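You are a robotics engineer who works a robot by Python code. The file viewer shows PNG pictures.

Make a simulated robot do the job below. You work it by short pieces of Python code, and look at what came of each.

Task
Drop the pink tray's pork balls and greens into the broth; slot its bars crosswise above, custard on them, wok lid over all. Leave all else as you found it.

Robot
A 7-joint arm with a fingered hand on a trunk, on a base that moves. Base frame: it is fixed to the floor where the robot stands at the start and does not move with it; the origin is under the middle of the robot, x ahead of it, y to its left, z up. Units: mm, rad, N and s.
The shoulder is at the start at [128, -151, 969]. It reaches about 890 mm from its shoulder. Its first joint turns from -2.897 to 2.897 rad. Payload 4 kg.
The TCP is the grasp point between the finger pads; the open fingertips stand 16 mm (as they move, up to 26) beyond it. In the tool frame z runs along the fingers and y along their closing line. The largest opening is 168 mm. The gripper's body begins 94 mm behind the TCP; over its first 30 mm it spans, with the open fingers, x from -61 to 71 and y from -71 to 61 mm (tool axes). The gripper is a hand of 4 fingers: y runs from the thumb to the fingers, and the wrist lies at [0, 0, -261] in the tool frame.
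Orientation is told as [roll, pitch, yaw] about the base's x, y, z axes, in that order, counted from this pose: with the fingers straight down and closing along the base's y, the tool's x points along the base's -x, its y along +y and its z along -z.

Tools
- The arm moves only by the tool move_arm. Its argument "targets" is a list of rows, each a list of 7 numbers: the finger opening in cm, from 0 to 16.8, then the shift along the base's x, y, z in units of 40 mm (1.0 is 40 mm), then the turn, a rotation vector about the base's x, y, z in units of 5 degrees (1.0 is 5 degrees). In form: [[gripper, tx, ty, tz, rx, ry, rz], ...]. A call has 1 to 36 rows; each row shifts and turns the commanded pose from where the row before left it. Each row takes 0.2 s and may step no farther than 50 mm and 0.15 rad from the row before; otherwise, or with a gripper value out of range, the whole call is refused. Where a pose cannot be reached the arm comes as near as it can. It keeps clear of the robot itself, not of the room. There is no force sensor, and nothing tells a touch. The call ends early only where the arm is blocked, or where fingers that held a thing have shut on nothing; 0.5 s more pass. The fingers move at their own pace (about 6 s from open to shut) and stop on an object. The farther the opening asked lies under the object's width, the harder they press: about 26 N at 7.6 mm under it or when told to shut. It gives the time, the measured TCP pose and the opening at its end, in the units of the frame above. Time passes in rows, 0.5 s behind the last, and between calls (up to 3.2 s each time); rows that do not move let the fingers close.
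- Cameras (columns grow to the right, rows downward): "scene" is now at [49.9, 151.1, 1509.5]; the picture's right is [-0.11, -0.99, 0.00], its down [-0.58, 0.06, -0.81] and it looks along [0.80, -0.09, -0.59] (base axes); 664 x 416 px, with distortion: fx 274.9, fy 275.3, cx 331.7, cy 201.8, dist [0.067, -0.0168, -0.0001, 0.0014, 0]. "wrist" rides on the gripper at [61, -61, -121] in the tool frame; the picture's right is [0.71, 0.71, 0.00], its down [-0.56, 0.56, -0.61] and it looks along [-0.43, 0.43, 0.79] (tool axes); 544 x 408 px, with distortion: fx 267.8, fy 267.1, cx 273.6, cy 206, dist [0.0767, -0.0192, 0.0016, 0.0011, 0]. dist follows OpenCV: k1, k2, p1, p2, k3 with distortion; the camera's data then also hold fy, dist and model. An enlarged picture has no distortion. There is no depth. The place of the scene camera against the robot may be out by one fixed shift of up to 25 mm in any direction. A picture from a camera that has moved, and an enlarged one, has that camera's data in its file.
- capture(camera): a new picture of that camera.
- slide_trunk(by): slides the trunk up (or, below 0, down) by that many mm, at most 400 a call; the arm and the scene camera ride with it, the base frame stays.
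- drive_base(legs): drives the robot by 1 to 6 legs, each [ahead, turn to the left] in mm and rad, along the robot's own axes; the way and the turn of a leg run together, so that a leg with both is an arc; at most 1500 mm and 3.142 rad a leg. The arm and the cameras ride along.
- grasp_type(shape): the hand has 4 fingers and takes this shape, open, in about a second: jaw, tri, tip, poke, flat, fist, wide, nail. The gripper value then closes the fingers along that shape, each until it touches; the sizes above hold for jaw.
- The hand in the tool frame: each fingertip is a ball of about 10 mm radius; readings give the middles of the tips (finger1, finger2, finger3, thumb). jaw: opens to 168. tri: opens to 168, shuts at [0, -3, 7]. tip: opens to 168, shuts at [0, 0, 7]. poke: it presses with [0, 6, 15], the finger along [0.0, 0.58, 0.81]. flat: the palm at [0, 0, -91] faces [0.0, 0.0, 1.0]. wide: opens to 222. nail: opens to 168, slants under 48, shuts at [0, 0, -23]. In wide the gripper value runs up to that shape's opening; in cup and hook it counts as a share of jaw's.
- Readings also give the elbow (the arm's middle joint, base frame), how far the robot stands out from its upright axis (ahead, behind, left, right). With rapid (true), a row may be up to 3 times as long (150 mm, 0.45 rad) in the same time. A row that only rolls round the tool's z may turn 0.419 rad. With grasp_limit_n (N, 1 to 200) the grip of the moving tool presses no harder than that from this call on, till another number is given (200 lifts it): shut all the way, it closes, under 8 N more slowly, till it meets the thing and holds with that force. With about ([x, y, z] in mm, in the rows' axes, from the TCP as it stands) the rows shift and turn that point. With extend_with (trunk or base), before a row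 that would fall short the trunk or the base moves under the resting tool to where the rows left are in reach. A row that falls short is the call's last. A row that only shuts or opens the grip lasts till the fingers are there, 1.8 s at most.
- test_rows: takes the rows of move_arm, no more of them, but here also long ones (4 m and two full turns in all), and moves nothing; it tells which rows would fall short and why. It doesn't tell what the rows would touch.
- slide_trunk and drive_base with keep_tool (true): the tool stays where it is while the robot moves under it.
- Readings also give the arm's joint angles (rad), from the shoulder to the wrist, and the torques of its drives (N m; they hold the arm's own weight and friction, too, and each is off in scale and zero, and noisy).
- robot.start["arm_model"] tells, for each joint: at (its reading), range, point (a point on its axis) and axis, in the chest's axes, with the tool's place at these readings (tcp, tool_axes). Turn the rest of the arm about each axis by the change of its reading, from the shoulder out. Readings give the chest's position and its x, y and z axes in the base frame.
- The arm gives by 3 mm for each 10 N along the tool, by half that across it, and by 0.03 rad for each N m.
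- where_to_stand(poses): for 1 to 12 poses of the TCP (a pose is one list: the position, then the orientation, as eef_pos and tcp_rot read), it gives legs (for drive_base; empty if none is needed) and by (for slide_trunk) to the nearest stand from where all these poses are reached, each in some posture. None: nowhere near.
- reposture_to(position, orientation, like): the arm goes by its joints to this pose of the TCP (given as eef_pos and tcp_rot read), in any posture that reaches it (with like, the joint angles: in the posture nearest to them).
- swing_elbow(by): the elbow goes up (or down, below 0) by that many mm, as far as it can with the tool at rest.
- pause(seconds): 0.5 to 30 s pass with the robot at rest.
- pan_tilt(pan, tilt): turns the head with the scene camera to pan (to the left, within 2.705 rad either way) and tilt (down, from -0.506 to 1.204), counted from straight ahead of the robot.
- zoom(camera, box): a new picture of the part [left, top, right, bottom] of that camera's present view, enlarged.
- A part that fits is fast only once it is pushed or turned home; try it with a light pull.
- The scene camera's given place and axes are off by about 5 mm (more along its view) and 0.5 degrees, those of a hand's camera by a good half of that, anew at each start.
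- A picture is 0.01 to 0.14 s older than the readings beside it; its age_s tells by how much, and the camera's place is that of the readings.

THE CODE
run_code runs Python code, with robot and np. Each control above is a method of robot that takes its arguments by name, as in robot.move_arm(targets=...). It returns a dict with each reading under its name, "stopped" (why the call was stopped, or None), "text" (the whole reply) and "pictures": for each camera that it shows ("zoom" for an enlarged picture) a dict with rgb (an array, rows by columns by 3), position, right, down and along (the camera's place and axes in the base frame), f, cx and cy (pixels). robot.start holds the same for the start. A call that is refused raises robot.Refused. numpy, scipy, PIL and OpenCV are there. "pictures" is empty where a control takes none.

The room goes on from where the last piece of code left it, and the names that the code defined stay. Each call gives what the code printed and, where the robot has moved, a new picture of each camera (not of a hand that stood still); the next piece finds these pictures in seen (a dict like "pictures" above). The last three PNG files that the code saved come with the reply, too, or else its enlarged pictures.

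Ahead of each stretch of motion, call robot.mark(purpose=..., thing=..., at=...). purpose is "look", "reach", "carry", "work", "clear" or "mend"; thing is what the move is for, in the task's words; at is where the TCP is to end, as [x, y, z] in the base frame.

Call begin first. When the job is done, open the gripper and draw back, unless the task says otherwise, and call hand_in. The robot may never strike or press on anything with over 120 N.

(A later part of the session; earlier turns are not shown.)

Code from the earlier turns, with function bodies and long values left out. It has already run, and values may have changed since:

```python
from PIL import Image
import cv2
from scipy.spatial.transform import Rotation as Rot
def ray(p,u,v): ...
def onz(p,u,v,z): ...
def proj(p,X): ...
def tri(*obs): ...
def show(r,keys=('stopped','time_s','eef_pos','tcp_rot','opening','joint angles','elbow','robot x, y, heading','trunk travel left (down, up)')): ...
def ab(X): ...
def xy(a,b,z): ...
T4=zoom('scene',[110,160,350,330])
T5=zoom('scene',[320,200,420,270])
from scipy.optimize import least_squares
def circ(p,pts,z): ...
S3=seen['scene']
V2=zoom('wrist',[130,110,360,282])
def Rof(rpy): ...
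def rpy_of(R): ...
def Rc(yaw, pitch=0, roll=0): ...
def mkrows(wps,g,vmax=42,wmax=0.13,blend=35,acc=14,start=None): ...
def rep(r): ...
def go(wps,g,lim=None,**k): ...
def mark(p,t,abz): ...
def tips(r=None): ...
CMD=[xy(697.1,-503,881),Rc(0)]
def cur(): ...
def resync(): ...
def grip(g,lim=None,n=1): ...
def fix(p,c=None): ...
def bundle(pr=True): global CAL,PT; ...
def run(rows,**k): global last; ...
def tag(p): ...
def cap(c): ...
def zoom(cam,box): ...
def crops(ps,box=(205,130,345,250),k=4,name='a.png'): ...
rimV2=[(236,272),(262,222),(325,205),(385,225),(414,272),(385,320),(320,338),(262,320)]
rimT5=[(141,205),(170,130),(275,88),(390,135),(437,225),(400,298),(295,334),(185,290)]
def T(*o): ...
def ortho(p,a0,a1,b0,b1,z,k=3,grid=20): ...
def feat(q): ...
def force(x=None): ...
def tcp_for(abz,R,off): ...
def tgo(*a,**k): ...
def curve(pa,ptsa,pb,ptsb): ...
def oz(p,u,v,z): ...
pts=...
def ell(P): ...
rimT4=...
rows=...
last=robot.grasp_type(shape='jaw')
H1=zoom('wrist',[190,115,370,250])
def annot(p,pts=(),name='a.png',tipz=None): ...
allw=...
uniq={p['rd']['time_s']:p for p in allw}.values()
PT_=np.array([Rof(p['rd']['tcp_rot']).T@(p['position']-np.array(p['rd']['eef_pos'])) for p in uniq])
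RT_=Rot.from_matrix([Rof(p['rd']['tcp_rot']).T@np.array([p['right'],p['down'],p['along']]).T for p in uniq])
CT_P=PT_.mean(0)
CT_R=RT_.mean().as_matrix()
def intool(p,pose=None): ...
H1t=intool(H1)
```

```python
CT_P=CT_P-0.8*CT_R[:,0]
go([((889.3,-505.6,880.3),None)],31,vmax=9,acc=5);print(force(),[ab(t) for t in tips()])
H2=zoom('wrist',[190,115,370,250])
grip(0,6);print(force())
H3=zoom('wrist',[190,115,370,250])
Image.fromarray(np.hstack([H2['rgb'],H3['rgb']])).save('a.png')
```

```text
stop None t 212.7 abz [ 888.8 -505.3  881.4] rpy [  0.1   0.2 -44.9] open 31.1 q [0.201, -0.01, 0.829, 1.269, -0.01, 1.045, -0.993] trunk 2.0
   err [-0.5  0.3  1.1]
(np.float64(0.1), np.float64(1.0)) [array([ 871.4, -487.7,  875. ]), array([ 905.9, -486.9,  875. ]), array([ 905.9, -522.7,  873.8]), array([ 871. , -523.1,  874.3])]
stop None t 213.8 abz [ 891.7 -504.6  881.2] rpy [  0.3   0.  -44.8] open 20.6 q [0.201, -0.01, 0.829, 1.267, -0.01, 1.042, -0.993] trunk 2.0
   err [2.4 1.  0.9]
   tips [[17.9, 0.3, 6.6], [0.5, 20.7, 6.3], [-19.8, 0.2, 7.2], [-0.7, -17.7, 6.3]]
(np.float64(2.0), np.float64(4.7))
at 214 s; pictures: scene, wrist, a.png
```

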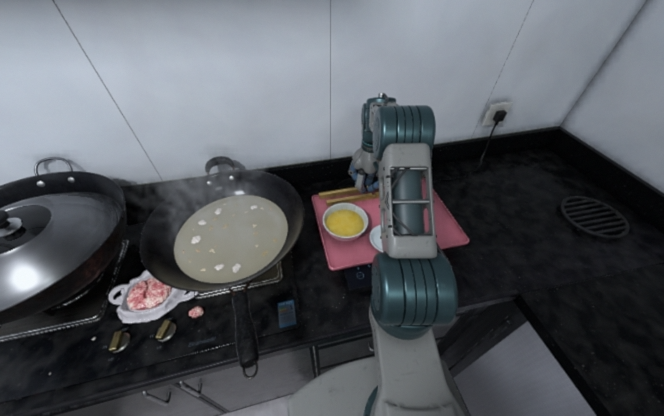

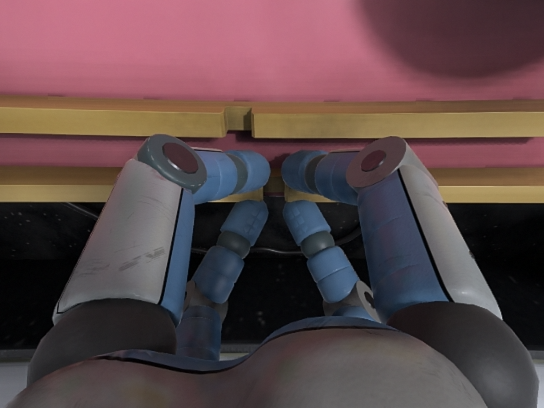

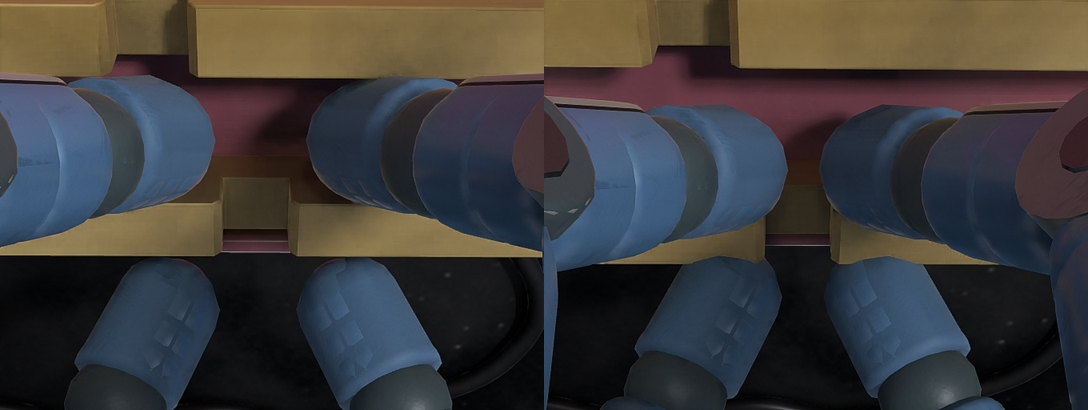

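```python
mark('carry','first bar',(777,-66.5,923))
tgo([((888.5,-505.6,900),None)],0,vmax=7,acc=3.5);print(last['fingertips'],force())
H4=zoom('wrist',[190,115,370,250]);G3=zoom('scene',[308,165,438,246])
```

```text
stop None t 215.0 abz [ 890.7 -506.6  900.5] rpy [  0.1   0.2 -45. ] open 21.4 q [0.201, -0.01, 0.796, 1.257, -0.01, 1.091, -0.991] trunk 2.0
   err [ 2.2 -1.   0.5]
[[17.9, 0.3, 6.6], [0.5, 20.7, 6.3], [-20.1, -0.2, 6.3], [-0.6, -19.1, 6.0]] (np.float64(-0.5), np.float64(0.4))
at 215 s; pictures: scene, wrist, 339_zoom.png, 340_zoom.png
```

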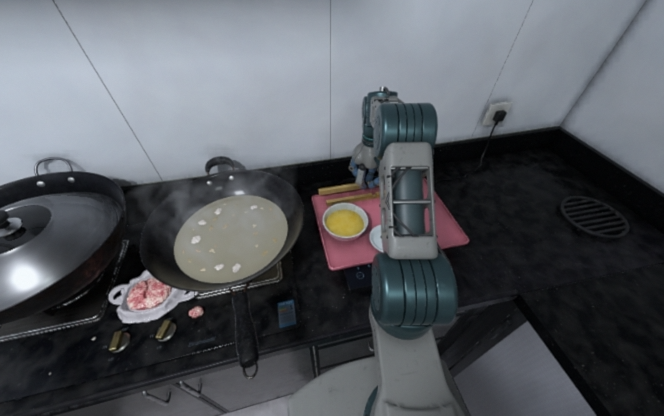

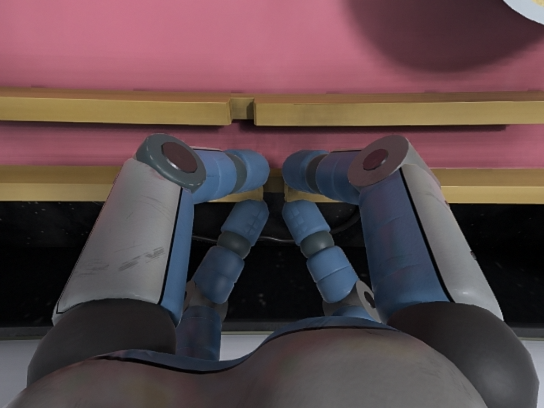

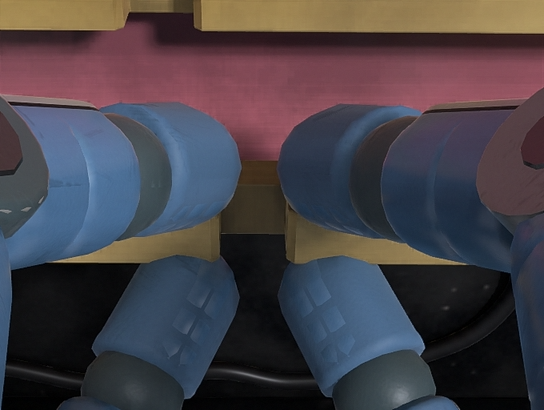

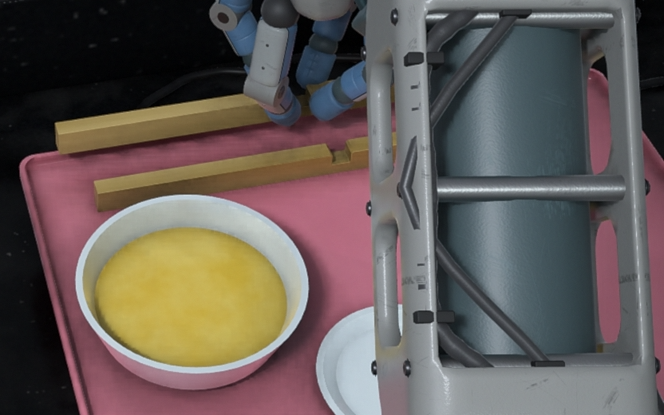

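```python
tgo([((880,-505,965),None),((860,-470,1015),None),((785,-120,1015),Rc(-29)),((776,-66,985),None),((776,-66,932),None)],0,vmax=32,acc=8,blend=28)
print(last['fingertips'],force())
H5=zoom('wrist',[190,115,370,250]);G4=zoom('scene',[140,160,320,300])
```

```text
stop None t 219.9 abz [776.  -66.3 931.6] rpy [  0.    0.1 -29.1] open 20.8 q [-0.349, -0.276, 0.579, 1.51, -0.005, 1.052, -0.457] trunk 2.0
   err [ 0.  -0.3 -0.4]
[[17.9, 0.3, 6.6], [0.0, 19.1, 7.0], [-19.3, 0.4, 6.8], [-0.6, -19.1, 6.0]] (np.float64(-0.7), np.float64(0.2))
at 220 s; pictures: scene, wrist, 343_zoom.png, 344_zoom.png
```

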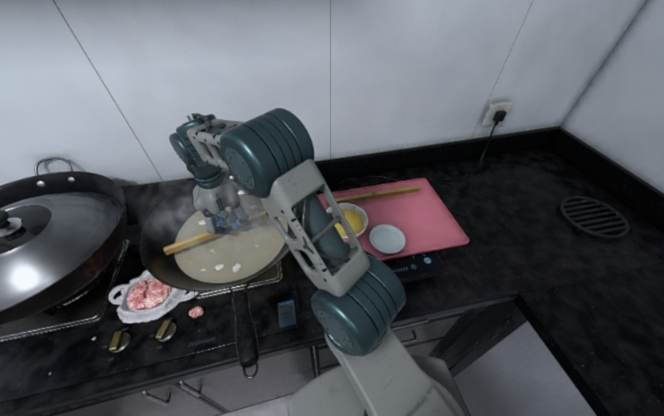

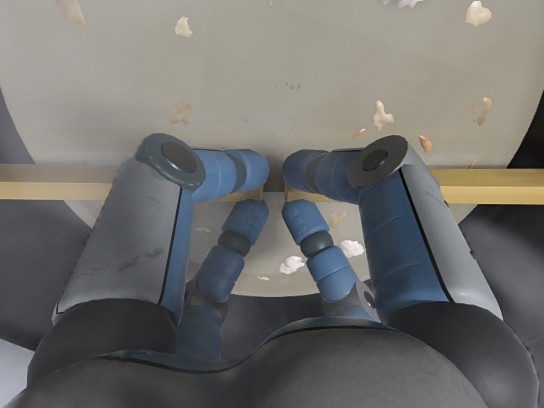

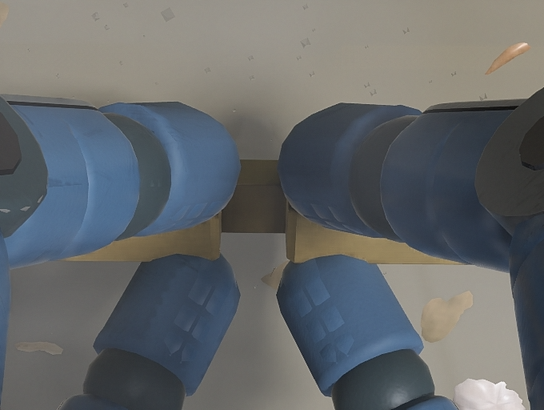

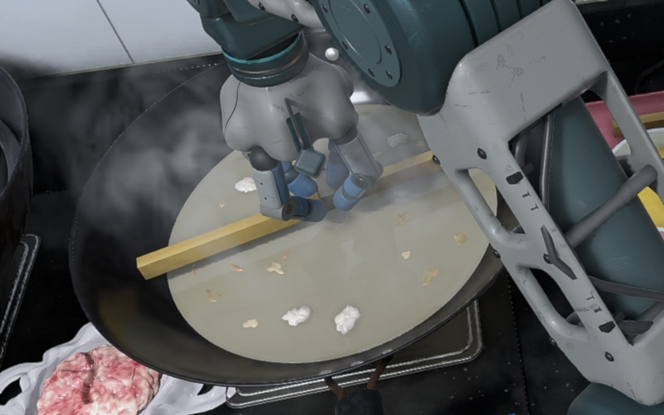

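```python
W62=intool(cap('wrist'))
bp=[(0,88),(15,130),(33,160),(65,202),(88,224),(230,294),(275,297),(315,294),(478,205),(510,165),(530,128),(543,92)]
for z in (888,891,894): print(z,circ(fix(W62),bp,z))
zt=931.6-7+3
print('bar back top edge',[oz(W62,u,v,zt) for u,v in [(2,197),(100,200),(445,203),(542,204)]],'notch',oz(intool(H5),219,261,zt),oz(intool(H5),287,262,zt))
print('left end',oz(G4,137,267,zt+2),oz(G4,137,258,zt+2))
```

```text
888 (array([780.7, -66.8, 159.9]), np.float64(1.0))
891 (array([779.1, -67.2, 157. ]), np.float64(1.0))
894 (array([777.5, -67.6, 154.1]), np.float64(1.0))
bar back top edge [array([ 823.4, -210.8,  927.6]), array([ 811. , -160.8,  927.6]), array([757.2,  30.9, 927.6]), array([743.2,  81.1, 927.6])] notch [785.6 -70.9 927.6] [782.2 -58.1 927.6]
left end [728.6  92.2 929.6] [738.6  93.9 929.6]
at 220 s; pictures: none, as the robot has not moved
```

```python
for z in (924,921.5,919,917):
    tgo([((776,-67,z),None)],0,vmax=4,acc=3);f=np.mean(force());print(z,force(),last['fingertips'])
    if f>1.6:break
H6=zoom('wrist',[190,115,370,250]);G5=zoom('scene',[140,160,320,300])
```

```text
stop None t 220.7 abz [776.6 -67.1 925.5] rpy [  0.    0.1 -29.1] open 20.8 q [-0.346, -0.276, 0.59, 1.52, -0.005, 1.031, -0.459] trunk 2.0
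   err [ 0.6 -0.1  1.5]
924 (np.float64(1.5), np.float64(-0.5)) [[17.9, 0.3, 6.6], [0.0, 19.1, 7.0], [-19.3, 0.4, 6.8], [-0.6, -19.1, 6.0]]
stop None t 221.4 abz [776.  -67.1 925.2] rpy [  0.    0.1 -29.1] open 20.8 q [-0.346, -0.278, 0.592, 1.522, -0.005, 1.028, -0.459] trunk 2.0
   err [-0.  -0.1  3.7]
921.5 (np.float64(4.6), np.float64(4.1)) [[17.9, 0.3, 6.6], [0.0, 19.1, 7.0], [-19.2, 0.0, 5.4], [-0.6, -19.1, 6.0]]
at 221 s; pictures: scene, wrist, 349_zoom.png, 350_zoom.png
```

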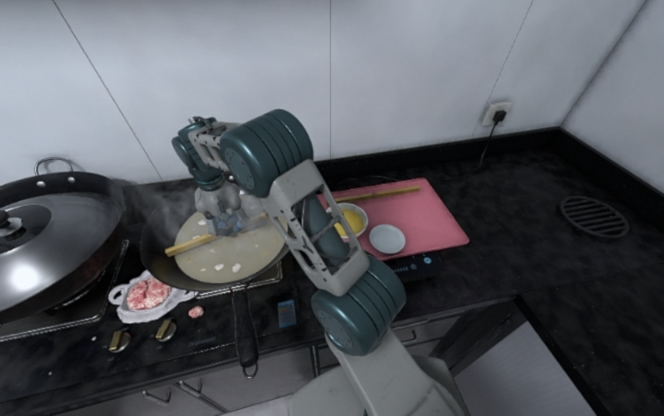

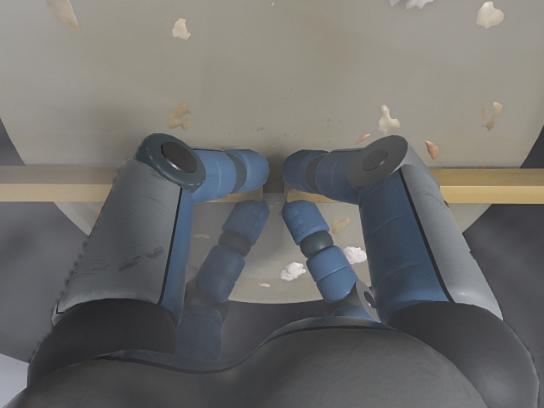

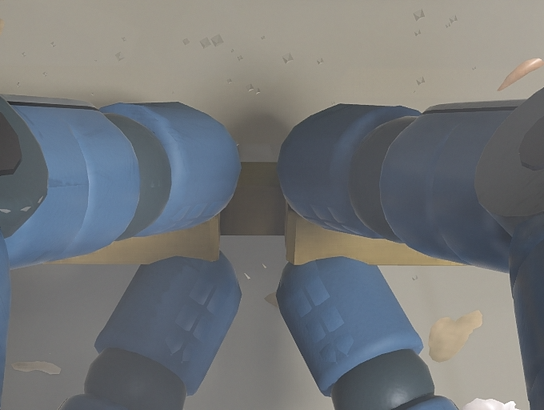

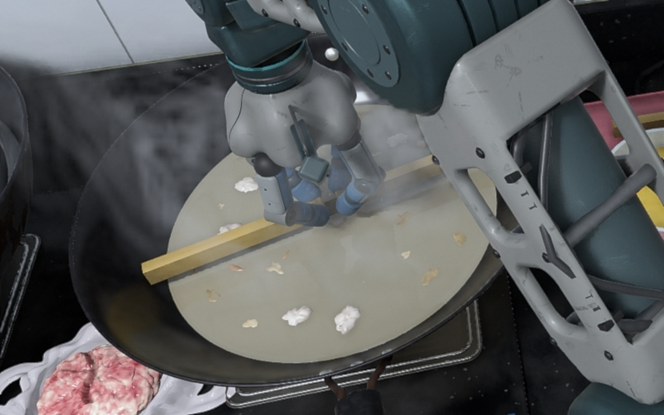

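```python
mark('clear','first bar',(776,-67,960))
tgo([((776,-67,923.8),None)],0,vmax=4,acc=3)
try: grip(38)
except RuntimeError: pass
H7=zoom('wrist',[190,115,370,250]);W63=cap('wrist')
tgo([((776,-67,965),None)],38,vmax=14,acc=5)
H8=zoom('wrist',[190,75,370,210]);W64=cap('wrist');G6=zoom('scene',[140,160,320,300])
```

```text
stop None t 222.2 abz [775.9 -67.  925.5] rpy [  0.    0.1 -29.1] open 20.2 q [-0.346, -0.276, 0.59, 1.52, -0.005, 1.03, -0.459] trunk 2.0
   err [-0.1  0.   1.7]
stop None t 223.2 abz [776.5 -65.8 925.5] rpy [  0.    0.1 -29.1] open 39.0 q [-0.346, -0.276, 0.592, 1.517, -0.005, 1.031, -0.459] trunk 2.0
   err [0.5 1.2 1.7]
   tips [[28.5, 0.1, 5.6], [-0.4, 28.7, 7.3], [-28.9, -0.3, 6.6], [-0.9, -28.8, 5.1]]
stop None t 224.5 abz [777.  -66.4 965.7] rpy [  0.    0.1 -29.1] open 39.1 q [-0.353, -0.269, 0.534, 1.463, -0.007, 1.145, -0.459] trunk 2.0
   err [1.  0.6 0.7]
at 225 s; pictures: scene, wrist, 354_zoom.png, 357_zoom.png, 359_zoom.png
```

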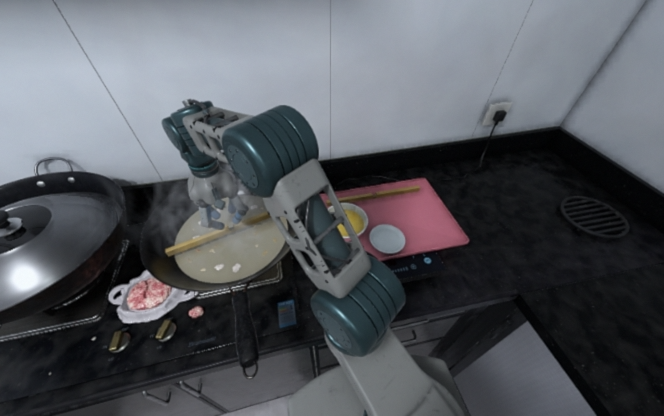

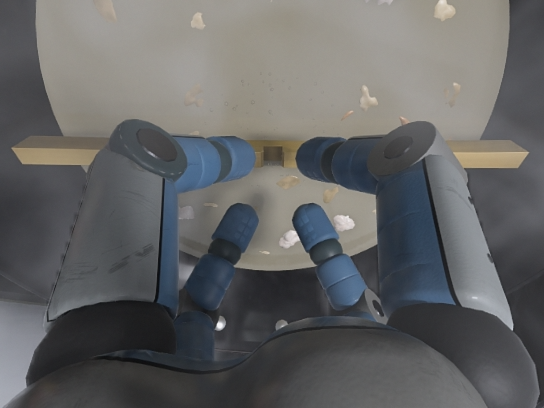

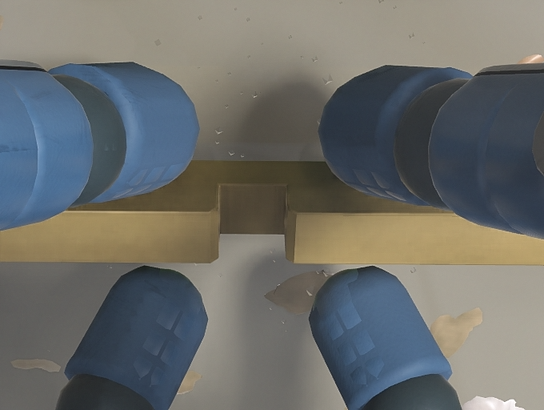

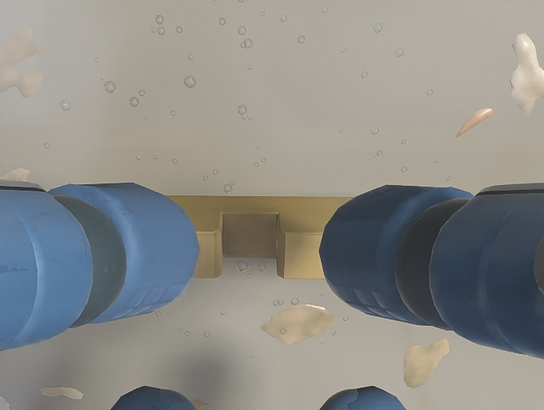

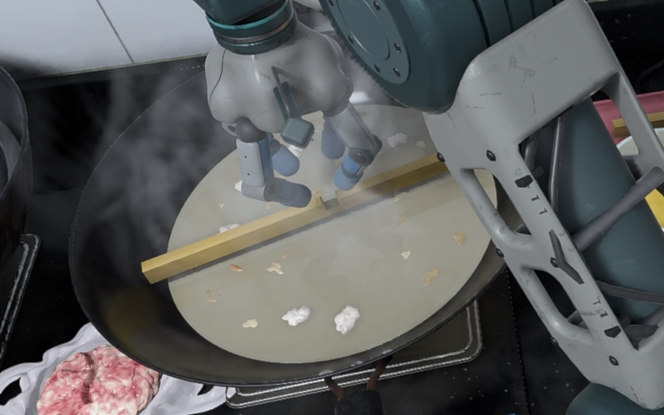

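```python
H7t,H8t,W64t=intool(H7),intool(H8),intool(W64)
for n,o in [('floor FL',[(H7t,219,183),(H8t,222,212)]),('floor FR',[(H7t,286,184),(H8t,277,213)]),('floor BL',[(H7t,220,234),(H8t,223,257)]),('floor BR',[(H7t,285,234),(H8t,276,258)])]: print(n,T(*o))
print('ends',[oz(W64t,u,v,922) for u,v in [(11,148),(22,164),(529,152),(519,168)]])
mark('reach','second bar',(852.5,-659,876))
Rf=Rc(-90,7,0)
rows=mkrows([((782,-85,1020),None),((835,-480,1015),Rc(-85)),(tcp_for((852.5,-659,945),Rf,(0,0,7)),Rf),(tcp_for((852.5,-659,892),Rf,(0,0,7)),None)],24,vmax=30,acc=10)
print(robot.test_rows(targets=rows)['text'])
last=robot.grasp_type(shape='tip')
run(rows,grasp_limit_n=200)
print(last['fingertips'],[ab(t) for t in tips()])
I1=intool(zoom('wrist',[190,115,370,250]));annot(I1,tipz=878)
```

```text
floor FL (array([775. , -74.4, 911.7]), [0.8, 0.8])
floor FR (array([770.7, -62.2, 913.4]), [0.9, 0.9])
floor BL (array([785.1, -71.4, 914. ]), [0.7, 0.7])
floor BR (array([781.7, -59. , 914. ]), [0.9, 0.9])
ends [array([ 819.4, -231.7,  922. ]), array([ 830.6, -228.3,  922. ]), array([728.2,  91.4, 922. ]), array([739.5,  95.1, 922. ])]
every row is in reach
fingertips at the last pose, as now bent (base frame): [[524.0, -922.0, 897.0], [540.0, -959.0, 893.0], [501.0, -974.0, 889.0], [486.0, -936.0, 893.0]]
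stop None t 231.0 abz [ 852.6 -661.1  899.6] rpy [  0.1   7.2 -90.1] open 23.9 q [0.377, 0.182, 0.974, 0.949, -0.36, 1.267, -0.237] trunk 2.0
   err [ 0.1 -1.2  0.7]
[[123.5, 0.3, -13.5], [1.0, 20.3, 6.7], [-123.9, 0.0, -12.7], [0.4, -22.0, 7.4]] [array([ 853.1, -540.3,  928.5]), array([ 872.9, -659.3,  893.1]), array([ 852.5, -785.6,  896.6]), array([ 830.6, -659.8,  892.3])]
at 231 s; pictures: scene, wrist, a.png
```

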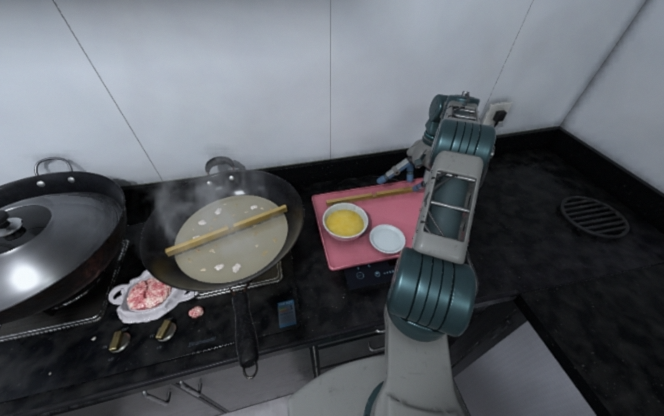

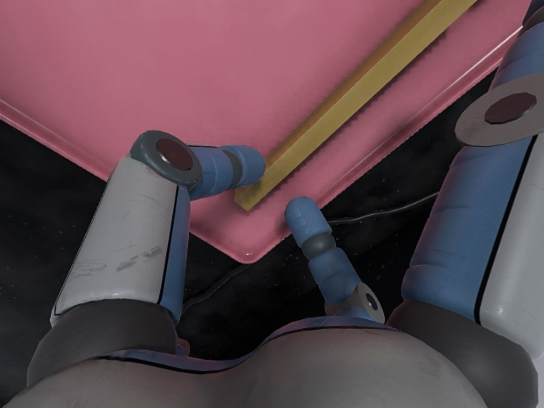

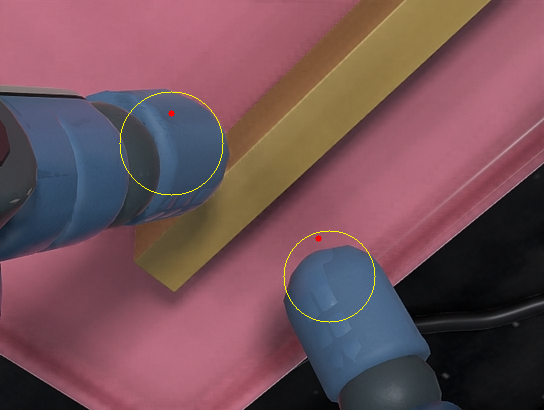

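```python
print([oz(I1,u,v,878) for u,v in [(135,258),(175,292),(405,0),(490,0)]])
tgo([(tcp_for((853.5,-658,868.6),Rf,(0,0,7)),None)],22,vmax=9,acc=5);print(force(),[ab(t) for t in tips()])
grip(0,4)
P=[cap('wrist')]
mark('work','second bar',(780,-600,1185))
tgo([(tcp_for((853.5,-654,915),Rf,(0,0,7)),None)],0,vmax=9,acc=4);print(last['fingertips'],force())
P.append(cap('wrist'));crops(P,box=(190,100,390,260),k=3)
G7=zoom('scene',[308,150,438,231])
```

```text
[array([ 846.8, -689.4,  878. ]), array([ 859.1, -690.2,  878. ]), array([ 847.3, -613.9,  878. ]), array([ 859. , -602.7,  878. ])]
stop None t 232.4 abz [ 853.2 -659.4  877.4] rpy [  0.1   7.  -90.1] open 21.4 q [0.368, 0.178, 0.997, 0.986, -0.3, 1.208, -0.291] trunk 2.0
   err [-0.3 -0.5  1.9]
(np.float64(0.8), np.float64(1.1)) [array([ 853.7, -538.4,  906. ]), array([ 873.3, -659. ,  870.6]), array([ 853.5, -784.1,  875.8]), array([ 832. , -658. ,  870.7])]
stop None t 233.7 abz [ 853.1 -659.5  877.8] rpy [  0.1   7.  -90.1] open 4.6 q [0.368, 0.178, 0.997, 0.986, -0.3, 1.208, -0.291] trunk 2.0
   err [-0.4 -0.6  2.3]
   tips [[115.9, -0.1, -5.6], [-0.1, 13.5, 7.5], [-115.9, -0.2, -5.6], [-0.2, -12.6, 7.5]]
stop None t 235.6 abz [ 854.9 -654.9  921.1] rpy [  0.1   6.9 -90.1] open 4.9 q [0.377, 0.178, 0.939, 0.934, -0.419, 1.312, -0.175] trunk 2.0
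   err [ 1.4  0.  -0.8]
[[107.1, 0.0, 0.1], [-0.1, 13.5, 7.5], [-108.8, 0.3, -1.6], [-0.2, -12.6, 7.5]] (np.float64(1.5), np.float64(-0.8))
at 236 s; pictures: scene, wrist, a.png
```

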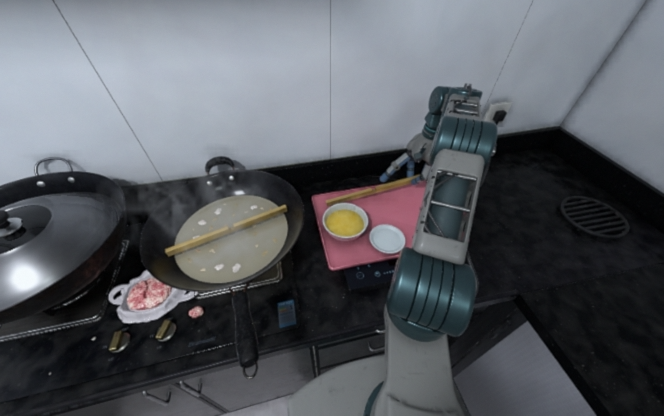

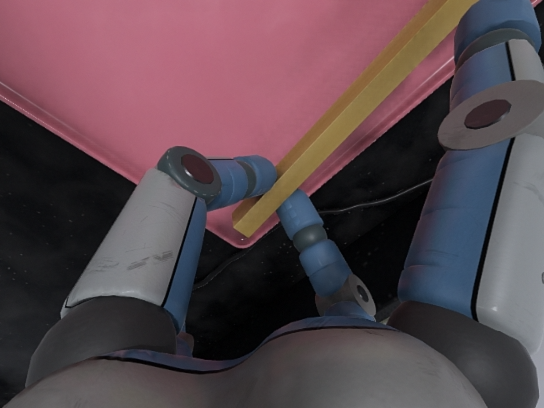

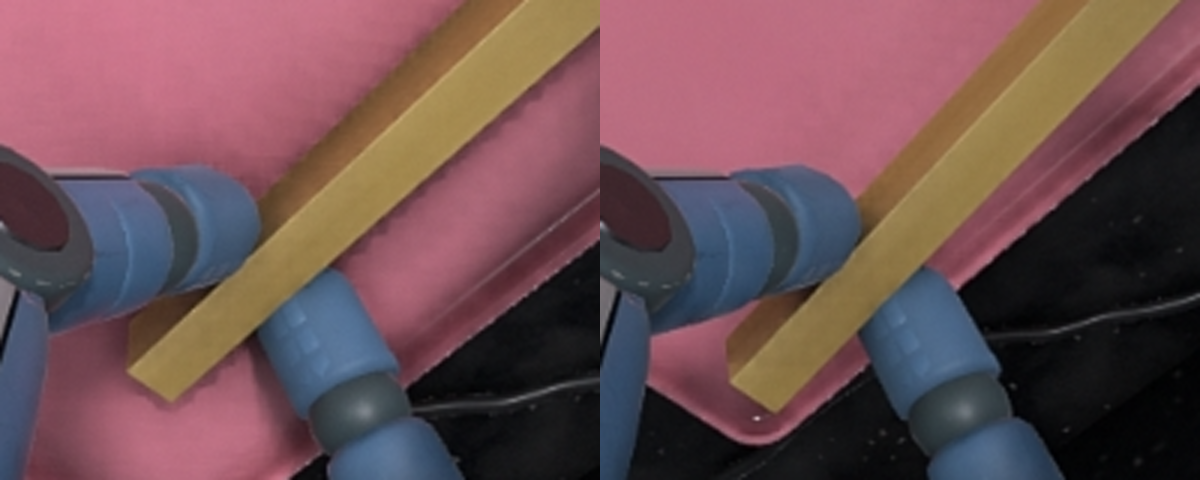

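```python
Rv=Rc(-90)
w1=[((853,-641,975),Rv),((850,-606,1045),None),((836,-582,1102),None)]
w2=[((815,-600,1147),None),((778,-600,1190),None)]
print(robot.test_rows(targets=mkrows(w1+w2,0,vmax=20,acc=6))['text'])
tgo(w1,0,vmax=20,acc=6);print(last['fingertips'],force())
P=[cap('wrist')];I2=zoom('wrist',[200,120,360,240])
G7=zoom('scene',[308,110,488,245])
```

```text
every row is in reach
fingertips at the last pose, as now bent (base frame): [[512.0, -766.0, 1191.0], [481.0, -869.0, 1184.0], [425.0, -963.0, 1192.0], [457.0, -858.0, 1184.0]]
stop None t 238.7 abz [ 837.  -582.4 1102.9] rpy [  0.1   0.2 -90.1] open 5.0 q [0.176, 0.199, 0.574, 0.92, 0.066, 1.648, -0.464] trunk 2.0
   err [ 1.  -0.4  0.9]
[[105.6, 0.1, -0.1], [-0.1, 13.5, 7.5], [-107.3, 0.2, -0.2], [-0.2, -12.6, 7.5]] (np.float64(-0.6), np.float64(-2.4))
at 239 s; pictures: scene, wrist, 376_zoom.png, 377_zoom.png
```

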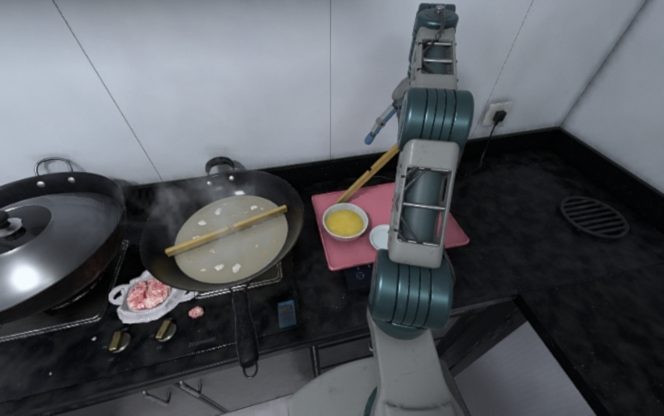

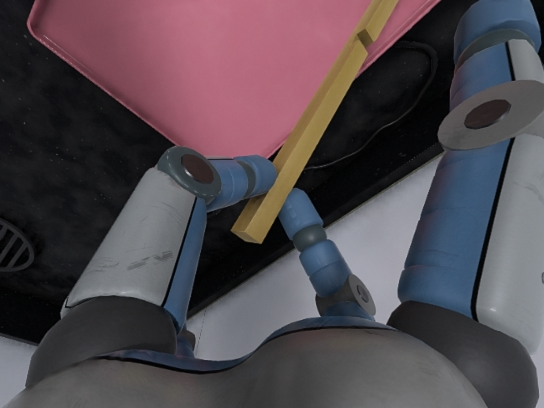

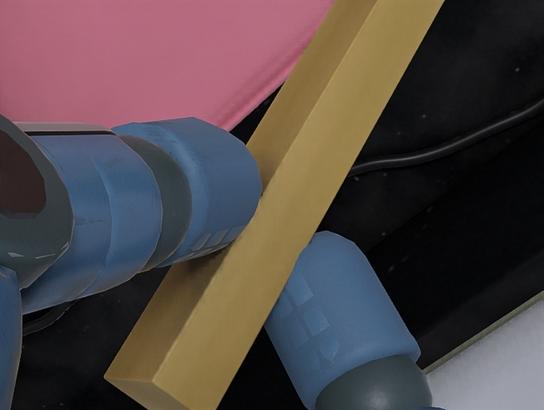

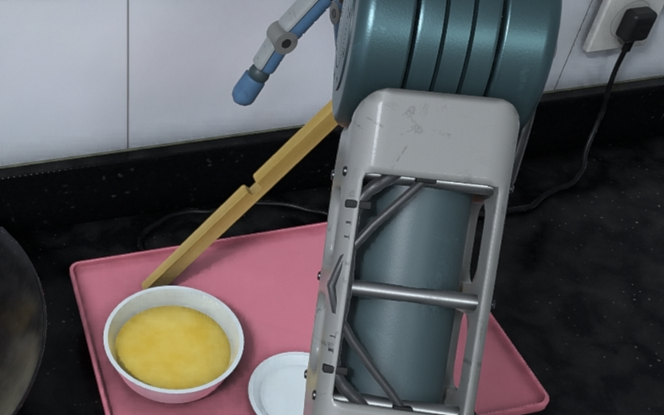

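```python
print('low end',oz(G7,146,287,862))
tgo([((828,-604,1135),None),((803,-610,1165),None),((778,-600,1188),None)],0,vmax=16,acc=5,blend=15);print(last['fingertips'],force())
W70=cap('wrist');I2=zoom('wrist',[200,120,360,240])
G7=zoom('scene',[308,110,488,245])
```

```text
low end [ 853.6 -392.   862. ]
stop None t 241.1 abz [ 777.8 -599.6 1188.5] rpy [  0.1   0.2 -90.1] open 5.0 q [0.25, 0.199, 0.449, 0.806, 0.016, 1.887, -0.487] trunk 2.0
   err [-0.2  0.4  0.5]
[[105.6, 0.1, -0.1], [-0.1, 13.5, 7.5], [-107.3, 0.2, -0.2], [-0.2, -12.6, 7.5]] (np.float64(-1.5), np.float64(-3.3))
at 241 s; pictures: scene, wrist, 381_zoom.png, 382_zoom.png
```

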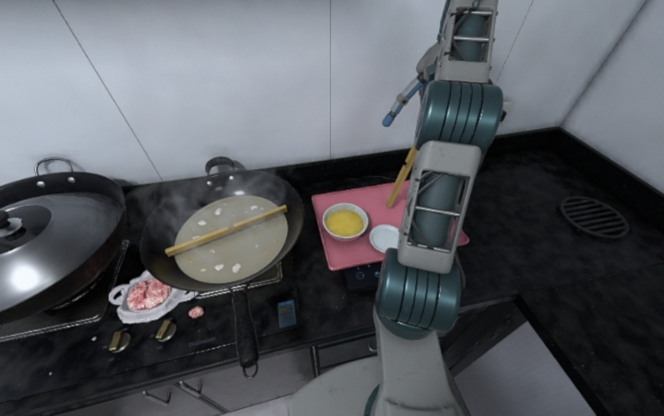

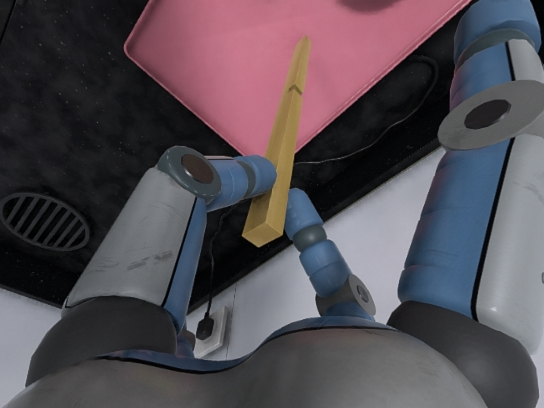

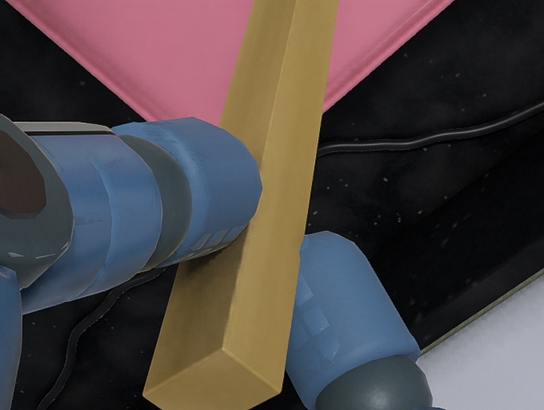

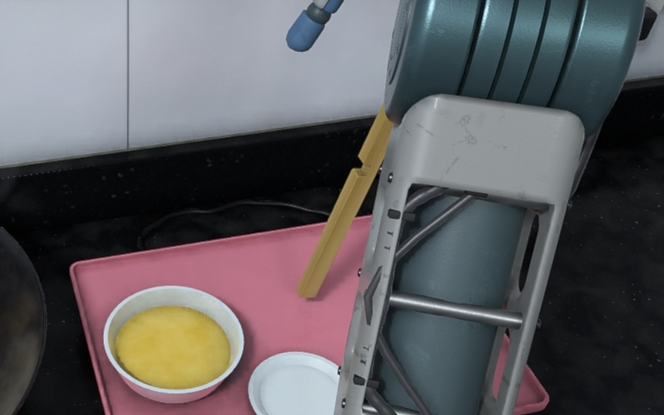

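```python
W70t=intool(W70);I2t=intool(I2)
print('low end',T((W70t,307,37),(G7,307,297)))
def toolplane(p,u,v,axis,val):
    q=fix(intool(p,(np.zeros(3),np.eye(3))));o,d=ray(q,u,v);ax=np.array(axis,float);return (o+d*(val-o@ax)/(d@ax)).round(1)
print('top end corners',toolplane(I2,143,396,(0,1,0),-5.5),toolplane(I2,222,349,(0,1,0),-5.5),toolplane(I2,281,393,(0,1,0),6.3),'edges',toolplane(I2,255,0,(0,1,0),-5.5),toolplane(I2,297,0,(0,1,0),-5.5),toolplane(W70,306,37,(0,1,0),0))
w=[((812,-455,1180),Rc(-180)),((850,-306,1170),Rc(-270))]
rows=mkrows(w,0,vmax=20,acc=4,wmax=0.125)
print(len(rows),robot.test_rows(targets=rows)['text'])
```

```text
low end (array([ 776.5, -540.6,  891.8]), [2.4, 2.4])
top end corners [-17.6  -5.5 -24.9] [ -0.7  -5.5 -27.9] [ -0.6   6.3 -27.9] edges [ 5.9 -5.5 93.3] [18.4 -5.5 69.3] [ 58.7  -0.  305.4]
30 would fall short: row 29 (row 29: joint 6, 7 at its end (1 is at the shoulder); short by 6.0 mm and 0.052 rad; another posture of the arm reaches the last pose; with extend_with the robot looks for a place from which the rows are in reach)
fingertips at the last pose, as now bent (base frame): [[611.0, -721.0, 1171.0], [642.0, -619.0, 1164.0], [697.0, -525.0, 1170.0], [666.0, -629.0, 1164.0]]
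at 241 s; pictures: scene, wrist
```

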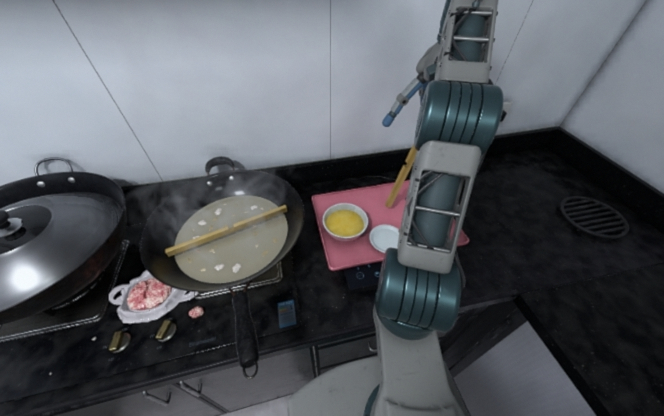

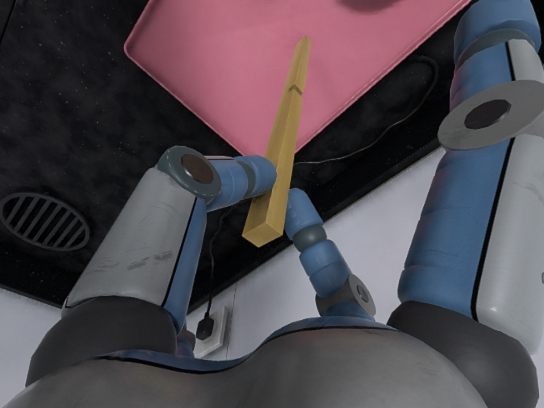

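```python
YAW=-255;u_=np.array([np.cos(np.radians(YAW)),np.sin(np.radians(YAW))]);FOOT=np.array([843.,-382.]);Lb=294
def arcpt(phi,dz=0,tilt=0,extra=0):
    f=np.radians(phi)
    if phi<=0: s=-11+Lb*np.sin(f)+11*np.cos(f);h=Lb*np.cos(f)-11*np.sin(f)
    else: s=6.3+Lb*np.sin(f)-6.3*np.cos(f);h=Lb*np.cos(f)+6.3*np.sin(f)
    p=FOOT-u_*(s+extra);R=Rc(YAW,-tilt,0)
    return (tcp_for((p[0],p[1],858.3+h+dz),R,(0,0,7.5)),R)
w=[((812,-465,1180),Rc(-172)),arcpt(-11.3,9)]
allw=w+[arcpt(-11.3)]+[arcpt(p) for p in (0,10,20,30,40,50,60)]+[arcpt(70,0,5),arcpt(80,0,10),arcpt(89,0,10)]
print([np.round(x[0]) for x in allw])
rows=mkrows(w,0,vmax=20,acc=4,wmax=0.125)
t=robot.test_rows(targets=mkrows(allw,0,vmax=100,acc=100,wmax=0.5,blend=1))['text'];print(t)
if t.startswith('every'):
    run(rows);print(force())
    W71=cap('wrist');G7=zoom('scene',[290,130,410,220])
```

```text
[array([ 812, -465, 1180]), array([ 828., -326., 1165.]), array([ 828., -326., 1156.]), array([ 843., -382., 1160.]), array([ 856., -431., 1156.]), array([ 869., -480., 1144.]), array([ 881., -525., 1124.]), array([ 892., -566., 1095.]), array([ 902., -602., 1060.]), array([ 910., -631., 1018.]), array([ 916., -654.,  972.]), array([ 920., -668.,  923.]), array([ 921., -673.,  877.])]
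would fall short: row 8, 9, 10, 11 (row 8: the arm can't take that pose from this posture; short by 13.0 mm and 0.0 rad; no clear posture reaches the last pose from here; it does with the base 100.0 mm ahead and 0.0 to the left; it does with the tool turned by [-0.209, -0.157, -0.035] rad about the base axes; with extend_with the robot looks for a place from which the rows are in reach)
fingertips at the last pose, as now bent (base frame): [[554.0, -1091.0, 860.0], [557.0, -985.0, 871.0], [586.0, -883.0, 896.0], [583.0, -989.0, 871.0]]
at 241 s; pictures: scene, wrist
```

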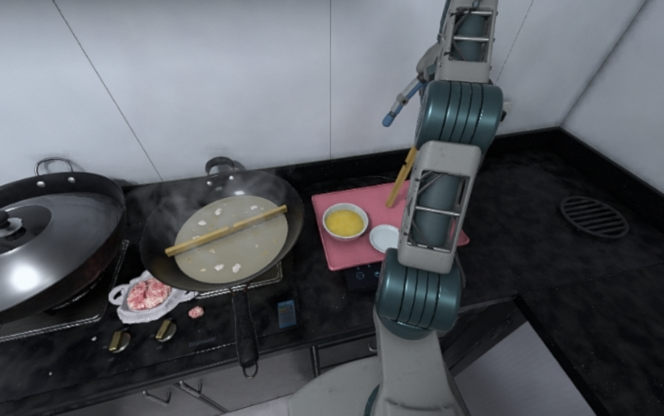

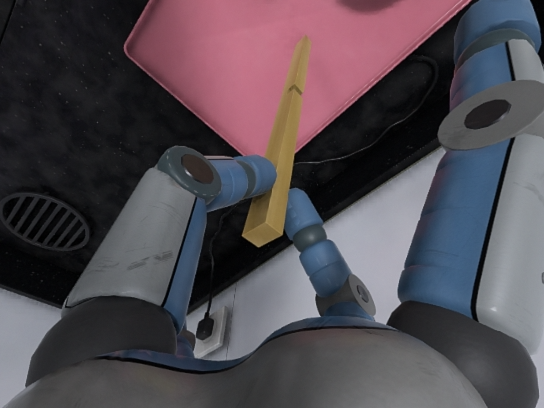

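```python
FOOT=np.array([850.,-374.])
def arcpt(phi,dz=0,tilt=0,extra=0):
    f=np.radians(phi);yaw=np.interp(phi,[-11.3,0,10,20,30,40],[-255,-259,-264,-269,-274,-277]);u_=np.array([np.cos(np.radians(yaw)),np.sin(np.radians(yaw))])
    if phi<=0: s=-11+Lb*np.sin(f)+11*np.cos(f);h=Lb*np.cos(f)-11*np.sin(f)
    else: s=6.3+Lb*np.sin(f)-6.3*np.cos(f);h=Lb*np.cos(f)+6.3*np.sin(f)
    p=FOOT-u_*(s+extra);R=Rc(yaw,-tilt,0)
    return (tcp_for((p[0],p[1],858.3+h+dz),R,(0,0,7.5)),R)
w=[((812,-462,1180),Rc(-172)),arcpt(-11.3,9)]
allw=w+[arcpt(-11.3)]+[arcpt(p) for p in (0,10,20,30,40,50,60)]+[arcpt(70,0,5),arcpt(80,0,10),arcpt(89,0,10)]
print([np.round(x[0]) for x in allw])
rows=mkrows(w,0,vmax=20,acc=4,wmax=0.125)
t=robot.test_rows(targets=mkrows(allw,0,vmax=60,acc=60,wmax=0.4,blend=1))['text'];print(t)
if t.startswith('every'):
    run(rows);print(force())
    W71=cap('wrist');G7=zoom('scene',[290,130,410,220])
```

```text
[array([ 812, -462, 1180]), array([ 835., -318., 1165.]), array([ 835., -318., 1156.]), array([ 850., -374., 1160.]), array([ 855., -425., 1156.]), array([ 852., -475., 1144.]), array([ 840., -522., 1124.]), array([ 827., -563., 1095.]), array([ 822., -600., 1060.]), array([ 819., -630., 1018.]), array([ 816., -653.,  972.]), array([ 814., -668.,  923.]), array([ 813., -673.,  877.])]
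every row is in reach
fingertips at the last pose, as now bent (base frame): [[418.0, -1034.0, 860.0], [461.0, -937.0, 871.0], [526.0, -853.0, 896.0], [483.0, -950.0, 871.0]]
stop None t 247.1 abz [ 833.9 -316.6 1166.2] rpy [  0.2   0.1 105.1] open 4.4 q [-0.445, 0.464, 0.529, 0.763, -0.002, 1.852, 2.838] trunk 2.0
   err [-1.1  1.5  0.9]
(np.float64(-1.8), np.float64(-3.9))
at 247 s; pictures: scene, wrist, 391_zoom.png
```

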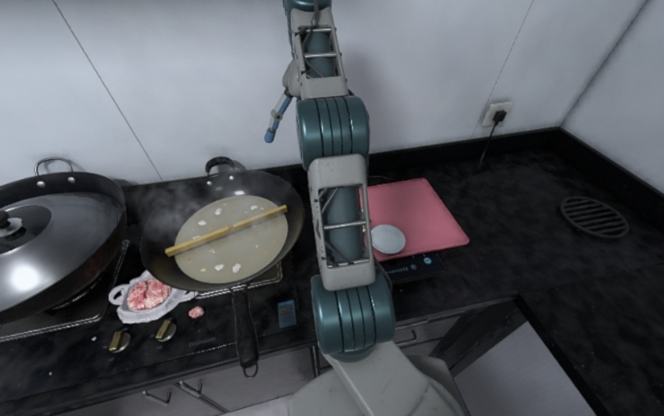

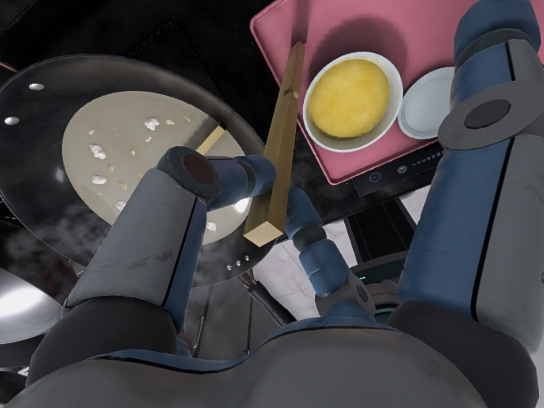

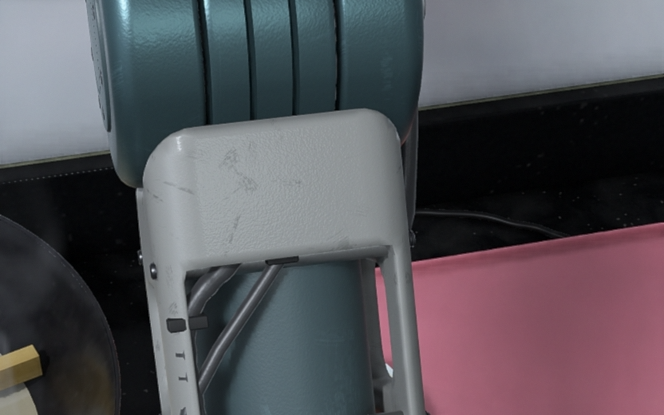

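```python
I3=zoom('wrist',[200,120,360,240]);I4=zoom('wrist',[255,10,355,85])
f0=np.mean(force())
for dz in (1.5,-0.5,-2.5,-4.5):
    tgo([arcpt(-11.3,dz)],0,vmax=4,acc=3);f=np.mean(force())-f0;print(dz,f,last['fingertips'])
    if f>1.5:break
I5=zoom('wrist',[200,120,360,240]);I6=zoom('wrist',[255,10,355,85])
Image.fromarray(np.vstack([np.hstack([I3['rgb'],I4['rgb']]),np.hstack([I5['rgb'],I6['rgb']])])).save('a.png')
```

```text
stop None t 248.2 abz [ 834.  -316.8 1162.4] rpy [  0.1   0.1 105.3] open 5.0 q [-0.463, 0.483, 0.517, 0.801, 0.0, 1.824, 2.833] trunk 2.0
   err [-1.   1.3  4.6]
1.5 5.1 [[105.6, 0.1, -0.1], [-0.1, 13.5, 7.5], [-107.3, 0.0, 0.6], [0.0, -12.6, 7.6]]
at 248 s; pictures: scene, wrist, a.png
```

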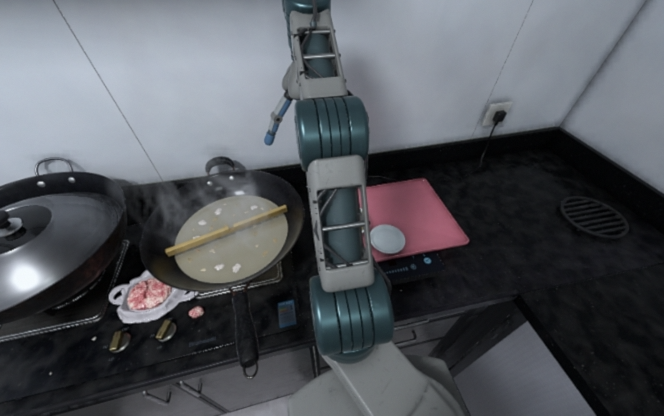

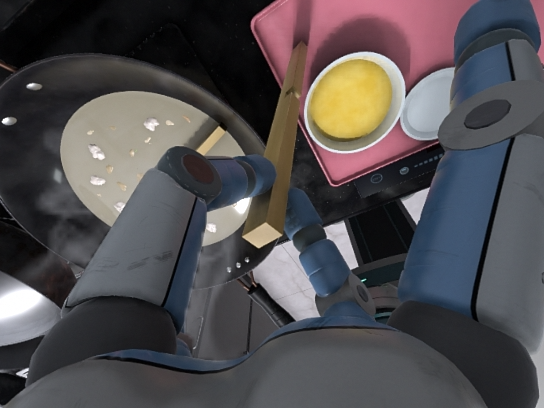

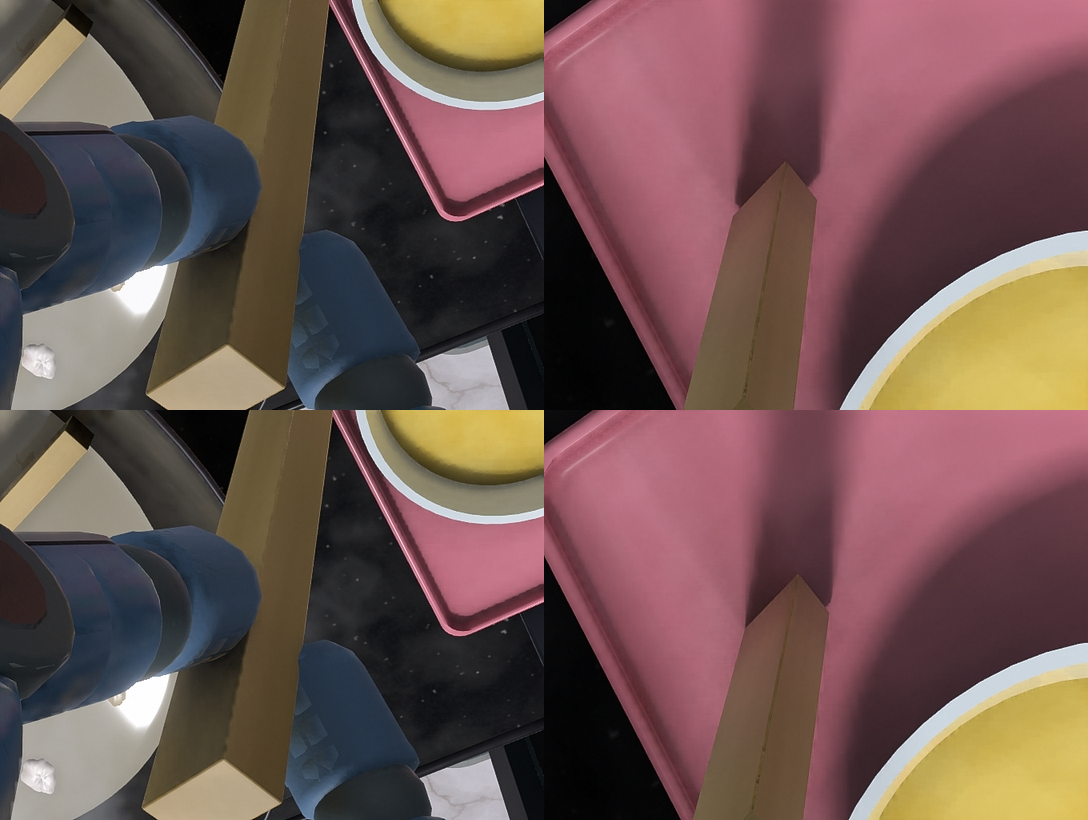

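```python
Lb=297.3
mark('work','second bar',arcpt(89,0,10)[0])
tgo([arcpt(p) for p in (-10.5,-7,-3,0,3,7,11,15,20,25)],0,vmax=14,acc=4,blend=3);print(np.mean(force())-f0,last['fingertips'])
W72=cap('wrist');I5=zoom('wrist',[200,120,360,240]);G7=zoom('scene',[290,130,410,220])
```

```text
stop None t 252.0 abz [ 848.  -498.8 1139.4] rpy [ 0.2  0.3 88.5] open 3.5 q [-0.192, 0.525, 0.668, 0.628, -0.023, 1.847, 2.831] trunk 2.0
   err [1.3 1.4 1.5]
1.3000000000000003 [[105.6, 0.1, -0.1], [0.3, 14.3, 7.3], [-107.3, 0.0, 0.6], [-0.8, -12.1, 6.6]]
at 252 s; pictures: scene, wrist, 401_zoom.png, 402_zoom.png
```

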